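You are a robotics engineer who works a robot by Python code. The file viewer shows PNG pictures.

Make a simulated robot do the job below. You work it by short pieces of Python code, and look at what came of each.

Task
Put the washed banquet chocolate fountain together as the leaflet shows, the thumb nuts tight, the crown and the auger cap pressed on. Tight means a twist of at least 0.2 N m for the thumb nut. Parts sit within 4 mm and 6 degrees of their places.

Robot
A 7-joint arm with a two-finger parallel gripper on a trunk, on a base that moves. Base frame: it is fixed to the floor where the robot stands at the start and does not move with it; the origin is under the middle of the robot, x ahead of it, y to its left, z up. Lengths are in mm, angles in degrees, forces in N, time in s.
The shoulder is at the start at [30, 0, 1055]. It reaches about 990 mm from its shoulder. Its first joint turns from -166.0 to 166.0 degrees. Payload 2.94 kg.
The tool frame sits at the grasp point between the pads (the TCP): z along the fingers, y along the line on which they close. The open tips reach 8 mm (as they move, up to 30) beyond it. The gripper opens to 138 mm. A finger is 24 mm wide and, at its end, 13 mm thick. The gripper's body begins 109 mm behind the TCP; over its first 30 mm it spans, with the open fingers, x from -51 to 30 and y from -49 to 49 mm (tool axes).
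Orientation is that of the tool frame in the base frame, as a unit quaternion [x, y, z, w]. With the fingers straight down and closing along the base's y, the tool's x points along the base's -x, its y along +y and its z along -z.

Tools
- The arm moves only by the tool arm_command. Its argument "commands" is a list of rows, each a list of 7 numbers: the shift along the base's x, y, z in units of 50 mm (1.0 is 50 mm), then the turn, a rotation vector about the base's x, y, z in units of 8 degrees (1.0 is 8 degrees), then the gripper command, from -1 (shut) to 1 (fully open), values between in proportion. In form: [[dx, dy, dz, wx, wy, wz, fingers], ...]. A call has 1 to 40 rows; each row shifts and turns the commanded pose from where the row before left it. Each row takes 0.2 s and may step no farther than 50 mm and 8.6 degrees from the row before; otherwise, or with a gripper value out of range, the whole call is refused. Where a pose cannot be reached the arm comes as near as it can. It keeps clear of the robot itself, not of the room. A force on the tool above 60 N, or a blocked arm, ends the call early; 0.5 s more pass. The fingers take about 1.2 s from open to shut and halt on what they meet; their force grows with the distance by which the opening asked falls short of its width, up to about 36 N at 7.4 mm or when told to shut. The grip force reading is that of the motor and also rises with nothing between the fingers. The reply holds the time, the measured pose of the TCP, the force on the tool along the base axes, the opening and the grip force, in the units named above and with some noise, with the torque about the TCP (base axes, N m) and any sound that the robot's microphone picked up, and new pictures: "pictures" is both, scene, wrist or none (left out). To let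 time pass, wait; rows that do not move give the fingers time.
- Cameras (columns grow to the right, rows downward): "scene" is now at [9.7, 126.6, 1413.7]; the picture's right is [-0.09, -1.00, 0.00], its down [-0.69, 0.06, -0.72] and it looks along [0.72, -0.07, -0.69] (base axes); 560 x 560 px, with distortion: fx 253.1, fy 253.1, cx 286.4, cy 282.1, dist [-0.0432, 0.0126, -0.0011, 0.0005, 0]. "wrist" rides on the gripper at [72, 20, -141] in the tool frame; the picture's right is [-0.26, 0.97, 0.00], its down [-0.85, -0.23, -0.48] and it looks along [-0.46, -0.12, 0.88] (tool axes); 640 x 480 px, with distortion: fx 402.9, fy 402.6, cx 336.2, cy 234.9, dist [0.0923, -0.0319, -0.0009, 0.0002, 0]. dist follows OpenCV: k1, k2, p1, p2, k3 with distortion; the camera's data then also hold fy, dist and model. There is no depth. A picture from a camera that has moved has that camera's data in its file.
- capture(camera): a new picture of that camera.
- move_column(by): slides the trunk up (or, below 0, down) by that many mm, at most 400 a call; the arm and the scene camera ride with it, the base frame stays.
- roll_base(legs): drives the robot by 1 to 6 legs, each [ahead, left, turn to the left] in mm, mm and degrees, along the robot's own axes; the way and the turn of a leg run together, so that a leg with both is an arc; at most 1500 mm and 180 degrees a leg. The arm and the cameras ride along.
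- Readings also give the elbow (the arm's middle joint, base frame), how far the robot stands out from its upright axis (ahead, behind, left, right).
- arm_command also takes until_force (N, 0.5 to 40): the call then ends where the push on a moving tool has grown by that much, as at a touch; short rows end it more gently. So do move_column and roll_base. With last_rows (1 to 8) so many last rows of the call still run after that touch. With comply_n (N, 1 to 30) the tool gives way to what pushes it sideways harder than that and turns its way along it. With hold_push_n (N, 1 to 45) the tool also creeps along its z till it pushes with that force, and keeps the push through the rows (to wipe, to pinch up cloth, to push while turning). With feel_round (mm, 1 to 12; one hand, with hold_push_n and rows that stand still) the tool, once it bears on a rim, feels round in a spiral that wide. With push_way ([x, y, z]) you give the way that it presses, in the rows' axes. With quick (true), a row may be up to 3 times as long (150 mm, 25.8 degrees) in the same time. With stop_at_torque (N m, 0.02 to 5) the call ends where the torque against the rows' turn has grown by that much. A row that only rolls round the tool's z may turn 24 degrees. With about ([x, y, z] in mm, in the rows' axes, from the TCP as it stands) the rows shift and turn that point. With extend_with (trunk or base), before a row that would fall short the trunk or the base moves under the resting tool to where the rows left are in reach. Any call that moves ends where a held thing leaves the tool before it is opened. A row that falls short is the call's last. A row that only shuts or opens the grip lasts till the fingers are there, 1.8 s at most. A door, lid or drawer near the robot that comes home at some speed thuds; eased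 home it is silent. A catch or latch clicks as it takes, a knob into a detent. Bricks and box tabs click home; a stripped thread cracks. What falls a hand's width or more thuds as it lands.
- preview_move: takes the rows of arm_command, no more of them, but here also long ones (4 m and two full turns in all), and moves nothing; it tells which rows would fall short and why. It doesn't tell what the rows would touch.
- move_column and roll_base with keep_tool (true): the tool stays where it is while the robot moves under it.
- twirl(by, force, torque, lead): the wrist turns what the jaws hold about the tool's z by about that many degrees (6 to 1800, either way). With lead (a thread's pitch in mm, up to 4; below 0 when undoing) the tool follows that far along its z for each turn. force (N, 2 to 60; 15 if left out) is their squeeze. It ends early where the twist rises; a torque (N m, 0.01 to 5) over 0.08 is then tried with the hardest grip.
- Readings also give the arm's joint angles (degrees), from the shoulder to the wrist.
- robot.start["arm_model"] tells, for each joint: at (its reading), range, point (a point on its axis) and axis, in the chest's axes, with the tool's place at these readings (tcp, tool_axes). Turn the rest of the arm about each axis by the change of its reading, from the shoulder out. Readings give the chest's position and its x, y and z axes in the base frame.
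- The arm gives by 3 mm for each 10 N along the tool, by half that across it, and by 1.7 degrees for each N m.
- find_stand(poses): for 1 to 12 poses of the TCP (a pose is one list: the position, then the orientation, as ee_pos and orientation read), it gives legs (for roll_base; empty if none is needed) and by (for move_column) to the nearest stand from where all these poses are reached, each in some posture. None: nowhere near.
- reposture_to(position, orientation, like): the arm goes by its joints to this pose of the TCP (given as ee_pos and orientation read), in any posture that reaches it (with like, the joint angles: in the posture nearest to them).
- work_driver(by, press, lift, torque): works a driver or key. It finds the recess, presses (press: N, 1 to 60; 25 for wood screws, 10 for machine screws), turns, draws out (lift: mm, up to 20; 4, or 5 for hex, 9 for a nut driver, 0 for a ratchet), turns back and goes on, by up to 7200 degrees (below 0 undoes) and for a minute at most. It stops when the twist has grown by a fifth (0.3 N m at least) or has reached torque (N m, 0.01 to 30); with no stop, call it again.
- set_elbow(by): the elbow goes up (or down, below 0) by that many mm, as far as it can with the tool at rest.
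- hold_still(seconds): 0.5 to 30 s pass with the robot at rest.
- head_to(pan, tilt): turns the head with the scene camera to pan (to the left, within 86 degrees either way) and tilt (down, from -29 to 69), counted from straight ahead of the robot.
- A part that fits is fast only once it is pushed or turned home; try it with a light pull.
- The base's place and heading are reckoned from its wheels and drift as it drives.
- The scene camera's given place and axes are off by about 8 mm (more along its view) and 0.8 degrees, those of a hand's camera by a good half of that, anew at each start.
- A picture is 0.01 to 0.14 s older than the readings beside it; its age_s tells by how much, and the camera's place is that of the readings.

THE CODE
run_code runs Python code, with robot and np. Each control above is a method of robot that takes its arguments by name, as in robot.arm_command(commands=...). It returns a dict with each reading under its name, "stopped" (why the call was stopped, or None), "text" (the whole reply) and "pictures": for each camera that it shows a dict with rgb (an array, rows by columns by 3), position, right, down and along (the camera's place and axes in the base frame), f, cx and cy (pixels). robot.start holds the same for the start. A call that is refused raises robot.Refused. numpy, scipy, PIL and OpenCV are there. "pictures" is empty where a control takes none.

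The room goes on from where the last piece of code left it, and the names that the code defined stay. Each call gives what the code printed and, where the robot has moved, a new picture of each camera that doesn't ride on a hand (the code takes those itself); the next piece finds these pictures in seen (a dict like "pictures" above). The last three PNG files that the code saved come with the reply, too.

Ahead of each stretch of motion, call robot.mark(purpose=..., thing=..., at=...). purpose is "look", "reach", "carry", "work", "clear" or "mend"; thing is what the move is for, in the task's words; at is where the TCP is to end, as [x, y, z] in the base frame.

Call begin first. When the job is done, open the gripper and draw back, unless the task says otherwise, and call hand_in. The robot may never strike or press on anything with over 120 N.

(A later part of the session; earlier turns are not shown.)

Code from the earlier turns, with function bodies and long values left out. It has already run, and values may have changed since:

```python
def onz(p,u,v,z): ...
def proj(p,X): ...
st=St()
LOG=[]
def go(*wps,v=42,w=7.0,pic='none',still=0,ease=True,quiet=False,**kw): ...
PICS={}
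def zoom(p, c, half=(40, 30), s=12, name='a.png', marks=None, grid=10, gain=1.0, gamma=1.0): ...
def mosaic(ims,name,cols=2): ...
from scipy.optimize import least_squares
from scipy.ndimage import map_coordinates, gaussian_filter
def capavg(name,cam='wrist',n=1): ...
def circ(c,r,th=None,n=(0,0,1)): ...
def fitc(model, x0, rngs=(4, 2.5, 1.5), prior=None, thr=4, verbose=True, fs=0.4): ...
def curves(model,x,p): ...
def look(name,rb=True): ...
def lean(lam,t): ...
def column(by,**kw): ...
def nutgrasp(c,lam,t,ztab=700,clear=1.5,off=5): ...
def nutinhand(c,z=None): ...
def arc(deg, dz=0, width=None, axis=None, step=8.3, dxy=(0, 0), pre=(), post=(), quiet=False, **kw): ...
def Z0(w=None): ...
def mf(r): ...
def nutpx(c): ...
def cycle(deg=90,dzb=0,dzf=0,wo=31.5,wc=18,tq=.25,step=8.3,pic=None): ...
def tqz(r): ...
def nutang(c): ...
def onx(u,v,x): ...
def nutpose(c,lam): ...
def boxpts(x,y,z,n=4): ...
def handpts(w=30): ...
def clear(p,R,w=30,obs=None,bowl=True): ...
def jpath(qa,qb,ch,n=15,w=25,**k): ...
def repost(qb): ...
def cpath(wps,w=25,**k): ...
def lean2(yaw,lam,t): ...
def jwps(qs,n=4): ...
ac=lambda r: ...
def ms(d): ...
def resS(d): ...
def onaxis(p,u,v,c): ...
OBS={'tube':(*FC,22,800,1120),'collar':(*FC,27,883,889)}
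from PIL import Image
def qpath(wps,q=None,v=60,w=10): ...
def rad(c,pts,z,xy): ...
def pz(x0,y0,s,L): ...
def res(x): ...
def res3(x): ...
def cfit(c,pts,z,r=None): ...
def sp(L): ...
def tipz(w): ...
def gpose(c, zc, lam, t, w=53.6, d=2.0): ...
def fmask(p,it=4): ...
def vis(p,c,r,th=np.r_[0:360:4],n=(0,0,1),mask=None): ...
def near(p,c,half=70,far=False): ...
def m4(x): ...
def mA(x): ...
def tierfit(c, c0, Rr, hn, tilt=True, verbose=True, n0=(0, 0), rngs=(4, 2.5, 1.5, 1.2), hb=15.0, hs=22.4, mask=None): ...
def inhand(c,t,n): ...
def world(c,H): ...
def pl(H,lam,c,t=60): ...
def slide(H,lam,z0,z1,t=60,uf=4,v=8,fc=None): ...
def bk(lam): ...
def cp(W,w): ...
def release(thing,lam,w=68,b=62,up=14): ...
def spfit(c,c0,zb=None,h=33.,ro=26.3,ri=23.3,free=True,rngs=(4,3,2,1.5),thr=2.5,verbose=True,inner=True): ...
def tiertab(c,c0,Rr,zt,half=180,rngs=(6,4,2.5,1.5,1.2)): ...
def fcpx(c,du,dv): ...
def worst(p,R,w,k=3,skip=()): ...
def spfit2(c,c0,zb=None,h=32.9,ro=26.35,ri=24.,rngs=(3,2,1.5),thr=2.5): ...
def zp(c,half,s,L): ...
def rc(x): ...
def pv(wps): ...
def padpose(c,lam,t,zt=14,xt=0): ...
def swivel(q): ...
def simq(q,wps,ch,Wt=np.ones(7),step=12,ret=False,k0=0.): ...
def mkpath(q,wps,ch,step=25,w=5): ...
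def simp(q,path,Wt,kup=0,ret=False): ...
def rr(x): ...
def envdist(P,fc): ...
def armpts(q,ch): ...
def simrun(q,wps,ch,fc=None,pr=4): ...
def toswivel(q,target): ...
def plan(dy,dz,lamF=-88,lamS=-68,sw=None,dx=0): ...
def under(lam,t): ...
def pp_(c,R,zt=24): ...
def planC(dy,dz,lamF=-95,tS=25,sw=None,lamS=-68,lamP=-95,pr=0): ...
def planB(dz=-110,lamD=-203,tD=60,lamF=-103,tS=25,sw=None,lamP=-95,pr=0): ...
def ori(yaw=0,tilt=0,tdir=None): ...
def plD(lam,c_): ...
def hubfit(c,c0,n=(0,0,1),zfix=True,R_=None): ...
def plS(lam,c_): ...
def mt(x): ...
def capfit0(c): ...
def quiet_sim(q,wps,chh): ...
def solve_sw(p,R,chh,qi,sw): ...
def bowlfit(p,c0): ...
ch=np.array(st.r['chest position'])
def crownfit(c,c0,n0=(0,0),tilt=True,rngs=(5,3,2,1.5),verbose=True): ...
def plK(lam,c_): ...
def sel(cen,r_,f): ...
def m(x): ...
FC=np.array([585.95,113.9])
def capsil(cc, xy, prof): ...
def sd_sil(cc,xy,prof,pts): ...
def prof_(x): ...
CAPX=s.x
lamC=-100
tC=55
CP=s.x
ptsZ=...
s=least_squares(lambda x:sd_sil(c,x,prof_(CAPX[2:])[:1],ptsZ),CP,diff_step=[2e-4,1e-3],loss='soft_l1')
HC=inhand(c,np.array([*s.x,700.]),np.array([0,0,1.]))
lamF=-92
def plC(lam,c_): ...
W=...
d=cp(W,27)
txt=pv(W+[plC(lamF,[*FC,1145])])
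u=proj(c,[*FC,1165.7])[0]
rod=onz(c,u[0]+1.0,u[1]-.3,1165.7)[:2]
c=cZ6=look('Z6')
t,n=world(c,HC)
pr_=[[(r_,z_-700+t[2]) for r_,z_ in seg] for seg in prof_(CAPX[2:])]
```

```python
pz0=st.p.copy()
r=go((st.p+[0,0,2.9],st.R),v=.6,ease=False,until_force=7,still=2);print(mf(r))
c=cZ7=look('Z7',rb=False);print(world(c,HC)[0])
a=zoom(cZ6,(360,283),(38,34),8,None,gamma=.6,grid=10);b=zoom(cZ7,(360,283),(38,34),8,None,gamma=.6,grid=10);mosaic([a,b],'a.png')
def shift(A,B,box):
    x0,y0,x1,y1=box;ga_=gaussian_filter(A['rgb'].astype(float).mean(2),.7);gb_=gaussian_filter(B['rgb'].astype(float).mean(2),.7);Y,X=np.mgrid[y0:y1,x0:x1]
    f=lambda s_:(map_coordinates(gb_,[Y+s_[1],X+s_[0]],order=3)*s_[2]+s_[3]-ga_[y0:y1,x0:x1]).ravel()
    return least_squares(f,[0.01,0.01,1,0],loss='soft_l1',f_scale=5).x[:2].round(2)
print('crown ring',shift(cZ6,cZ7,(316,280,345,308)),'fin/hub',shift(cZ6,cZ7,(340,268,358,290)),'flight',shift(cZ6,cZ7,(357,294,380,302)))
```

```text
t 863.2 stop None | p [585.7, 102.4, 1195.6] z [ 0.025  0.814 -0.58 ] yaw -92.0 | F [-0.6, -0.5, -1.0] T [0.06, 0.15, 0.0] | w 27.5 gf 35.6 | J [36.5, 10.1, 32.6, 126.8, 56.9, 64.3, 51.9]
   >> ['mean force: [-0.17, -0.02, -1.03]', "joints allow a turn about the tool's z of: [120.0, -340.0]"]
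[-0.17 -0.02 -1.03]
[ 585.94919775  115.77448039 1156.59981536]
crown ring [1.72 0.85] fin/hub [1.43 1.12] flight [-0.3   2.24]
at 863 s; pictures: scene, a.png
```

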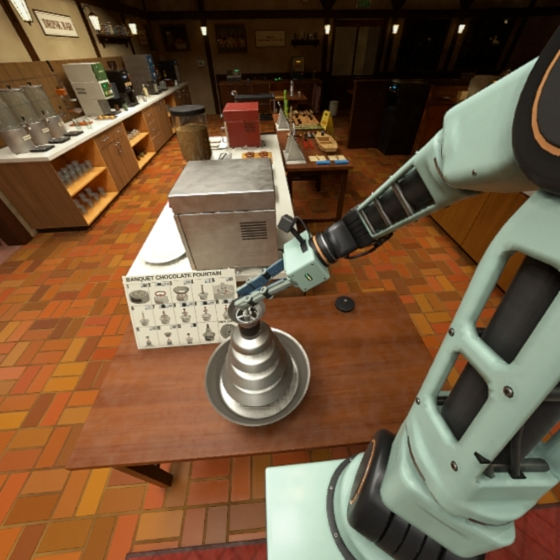

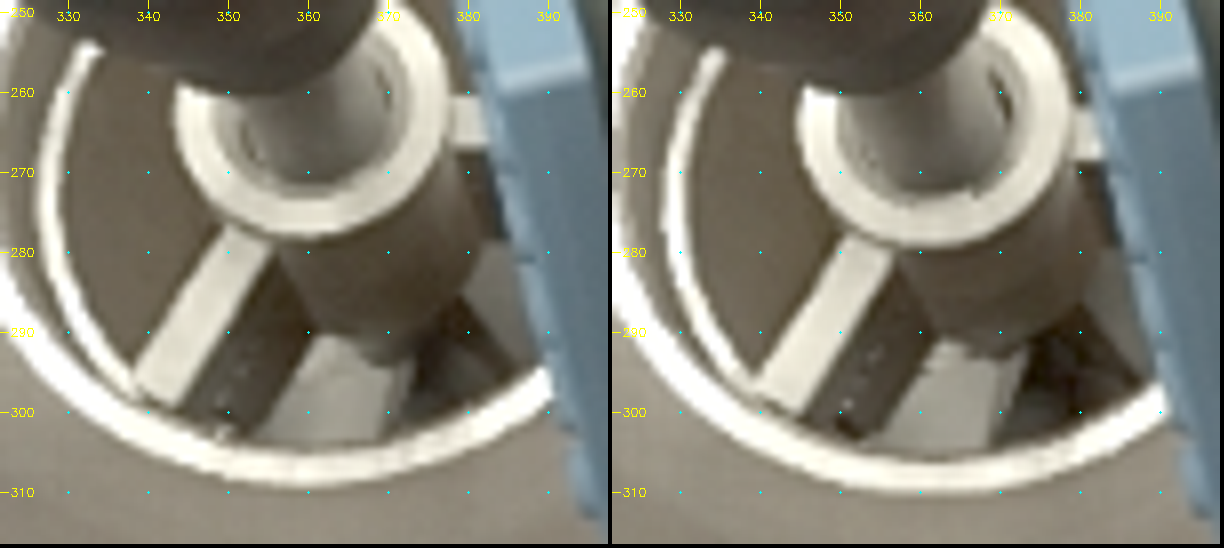

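```python
r=go((st.p+[.2,-.2,-6],st.R),v=1.0,ease=False,until_force=5)
c=cZ8=look('Z8');print(world(c,HC)[0])
print('vs pressed: ring',shift(cZ6,cZ8,(316,280,345,308)),'fin',shift(cZ6,cZ8,(340,268,358,290)))
a=zoom(cZ6,(360,283),(38,34),8,None,gamma=.6,grid=10);b=zoom(cZ8,(360,283),(38,34),8,None,gamma=.6,grid=10);mosaic([a,b],'a.png')
```

```text
t 865.2 stop stopped in row 7: the force on the tool changed by as much as was asked; the commanded pose now lies on the row's line, as far along as the tool got | p [585.8, 102.7, 1193.0] z [ 0.025  0.814 -0.58 ] yaw -92.0 | F [0.6, -0.4, 0.6] T [0.0, 0.1, 0.02] | w 27.5 gf 35.2 | J [36.4, 10.4, 32.5, 127.0, 57.0, 63.9, 51.4]
   >> ["joints allow a turn about the tool's z of: [120.0, -330.0]", "stopped in row 7: the force on the tool changed by as much as was asked; the commanded pose now lies on the row's line, as far along as the tool got"]
[ 586.21400683  115.61948404 1154.53851544]
vs pressed: ring [ 0.95 -1.24] fin [ 0.13 -0.58]
at 865 s; pictures: scene, a.png
```

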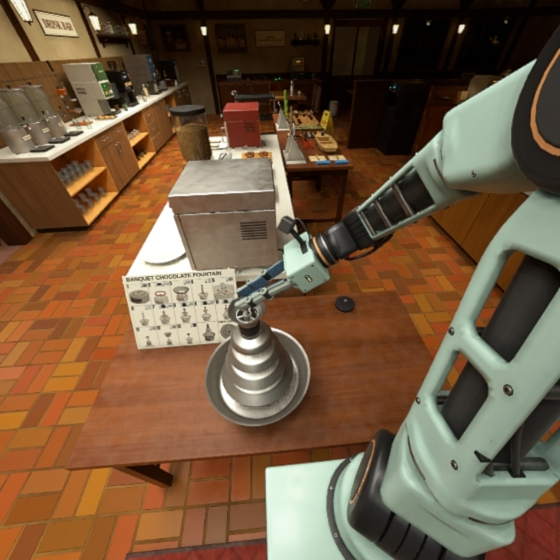

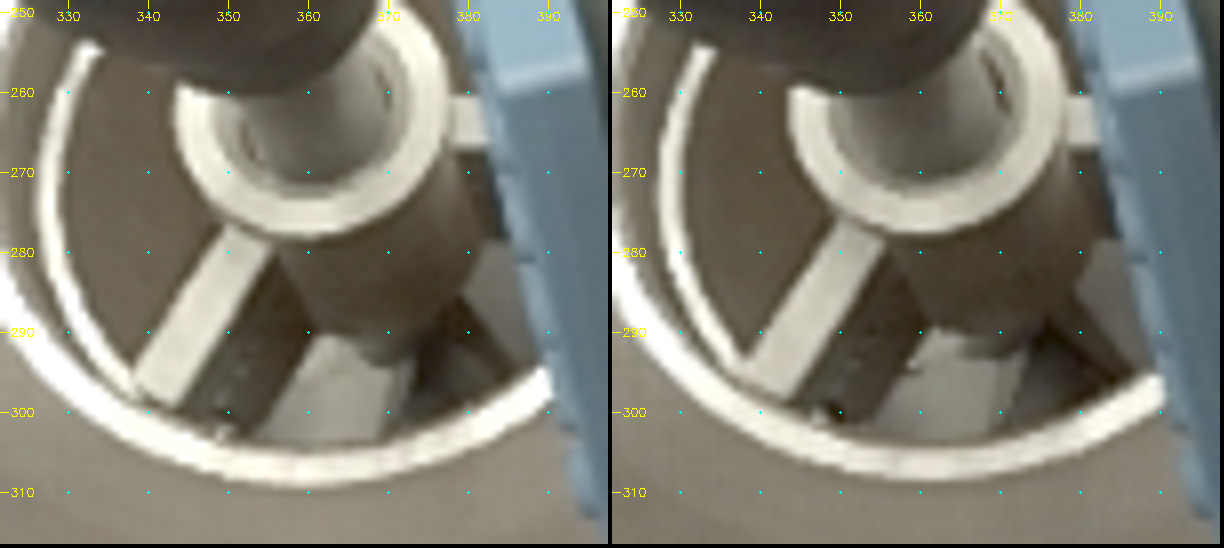

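```python
p0_=st.p.copy();pe=p0_+bk(lamF)*190+[0,0,45]
robot.mark(purpose='clear',thing='auger cap',at=[float(v) for v in pe])
print(pv([(pe,st.R)]))
go((p0_,st.R,46),quiet=True)
r=go((p0_+bk(lamF)*45+[0,0,22],st.R,62),(pe,st.R,138),v=28,still=2)
c=cE=look('END');sE=capavg('ENDs','scene')
Image.fromarray(PICS['END']['rgb']).resize((1280,960),Image.LANCZOS).save('a.png')
zoom(sE,(258,355),(70,80),7,'b.png',grid=0,gamma=.8)
```

```text
every row is in reach
t 868.2 stop None | p [577.6, -89.7, 1237.5] z [ 0.034  0.814 -0.58 ] yaw -92.3 | F [-0.8, -0.1, 1.4] T [-0.03, -0.04, 0.01] | w 138.1 gf 0.2 | J [49.9, 13.7, 18.7, 112.5, 41.3, 88.0, 46.6]
   >> ['mean force: [-0.18, -0.35, 0.19]', "joints allow a turn about the tool's z of: [130.0, -320.0]"]
at 868 s; pictures: scene, a.png, b.png
```

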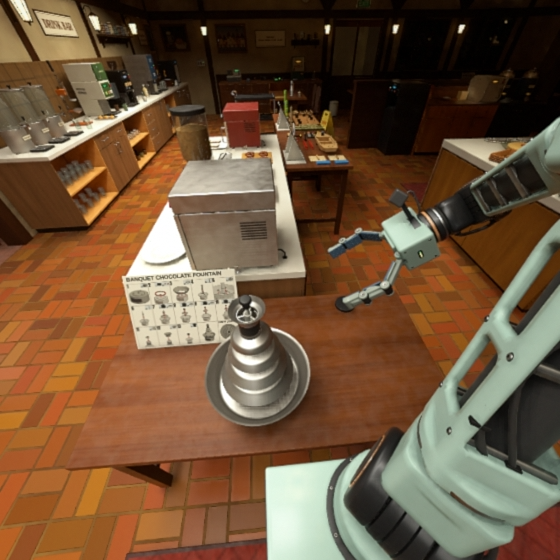

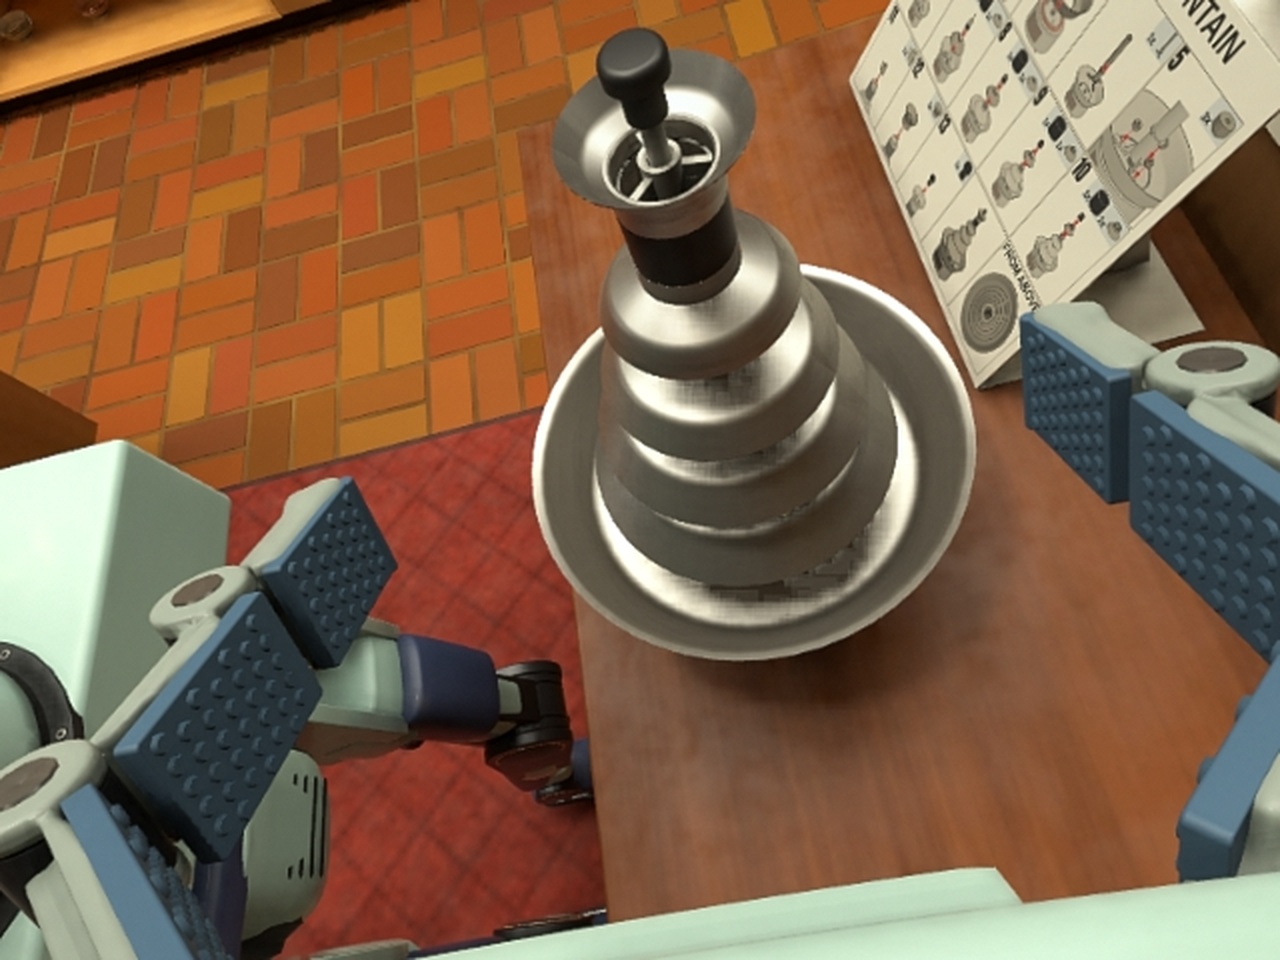

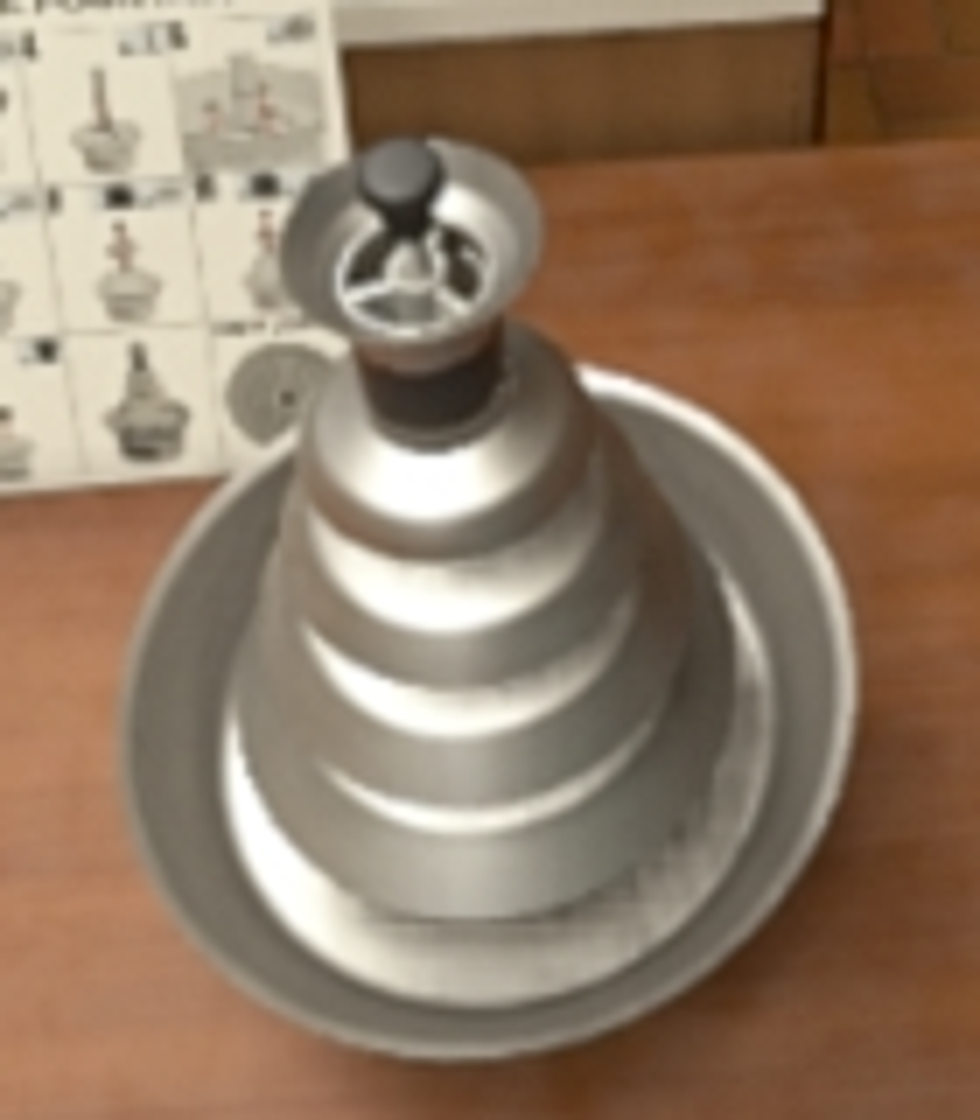

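```python
t,n=crownfit(c,[586.5,114.8,1145.5],rngs=(4,2.5,1.5));print('crown',t,np.degrees(np.arccos(n[2])))
mk=[]
for r_,z_ in((110.4,860.8),(90.2,920.2),(72.3,979.6),(54.9,1037.2)):
    def m(x): return [(c,[x[0],x[1],z_],r_,near(c,t,55))]
    x=fitc(m,t[:2],(2.5,1.5));mk+=curves(m,x,c)
pr_=[[(r_,z_-700+1154.6) for r_,z_ in seg] for seg in prof_(CAPX[2:])]
zoom(c,(370,165),(125,160),3,'a.png',grid=0,marks=mk+capsil(c,t,pr_)+curves(crownfit.m,crownfit.x,c))
for r in LOG:
    h=[l for l in r['text'].split('\n') if l.startswith('heard')]
    if h or (r['stopped'] and 'as much as was asked' not in r['stopped']): print(r['time'],h,(r['stopped'] or '')[:110])
```

```text
fit [ 586.17  115.22 1146.27   -0.      0.  ] n [106, 53, 49] med 0.18 rms 0.34
crown [ 586.17095612  115.22275296 1146.2715512 ] 0.2242050348369556
fit [586.02 116.1 ] n [24] med 0.09 rms 0.3
fit [585.46 115.45] n [25] med 0.27 rms 0.54
fit [586.44 114.24] n [27] med 0.29 rms 0.3
fit [585.76 115.37] n [26] med 0.09 rms 0.24
230.5 [] stopped in row 12: the torque grew by the amount asked; the commanded pose is now the measured one
393.4 [] stopped in row 14: the torque grew by the amount asked; the commanded pose is now the measured one
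559.7 [] stopped in row 17: the torque grew by the amount asked; the commanded pose is now the measured one
837.4 ['heard: snap'] stopped in row 16: the force on the tool changed by as much as was asked; the commanded pose now lies on the r
861.7 ['heard: snap'] stopped in row 9: the force on the tool changed by as much as was asked; the commanded pose now lies on the ro
at 868 s; pictures: a.png
```

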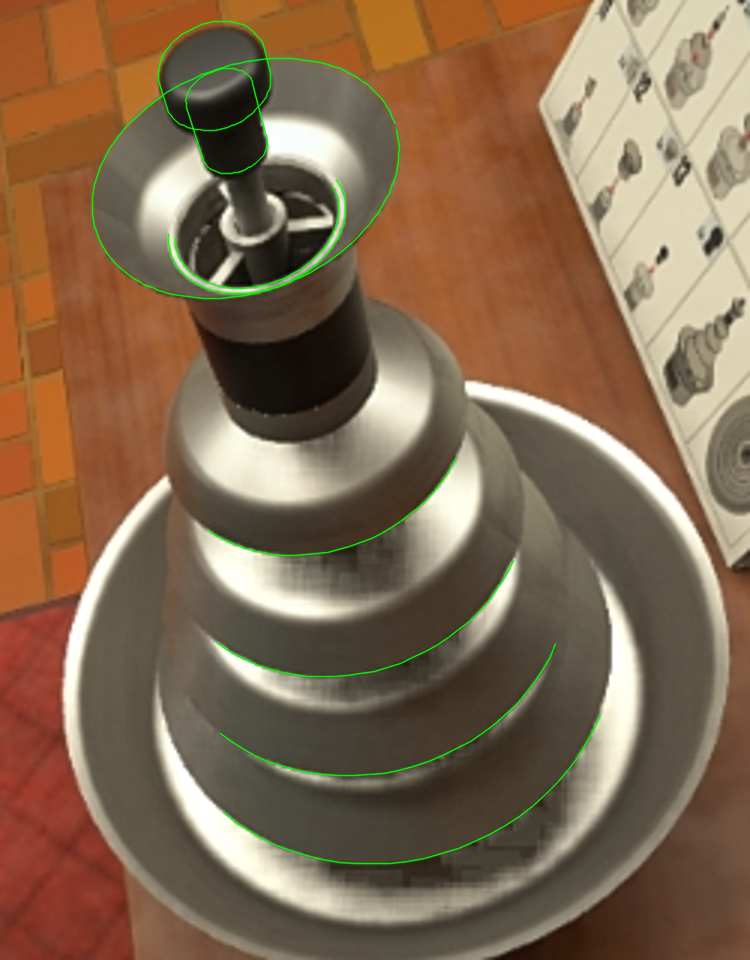

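Request:
hand_in()

```text
Handed in.
```

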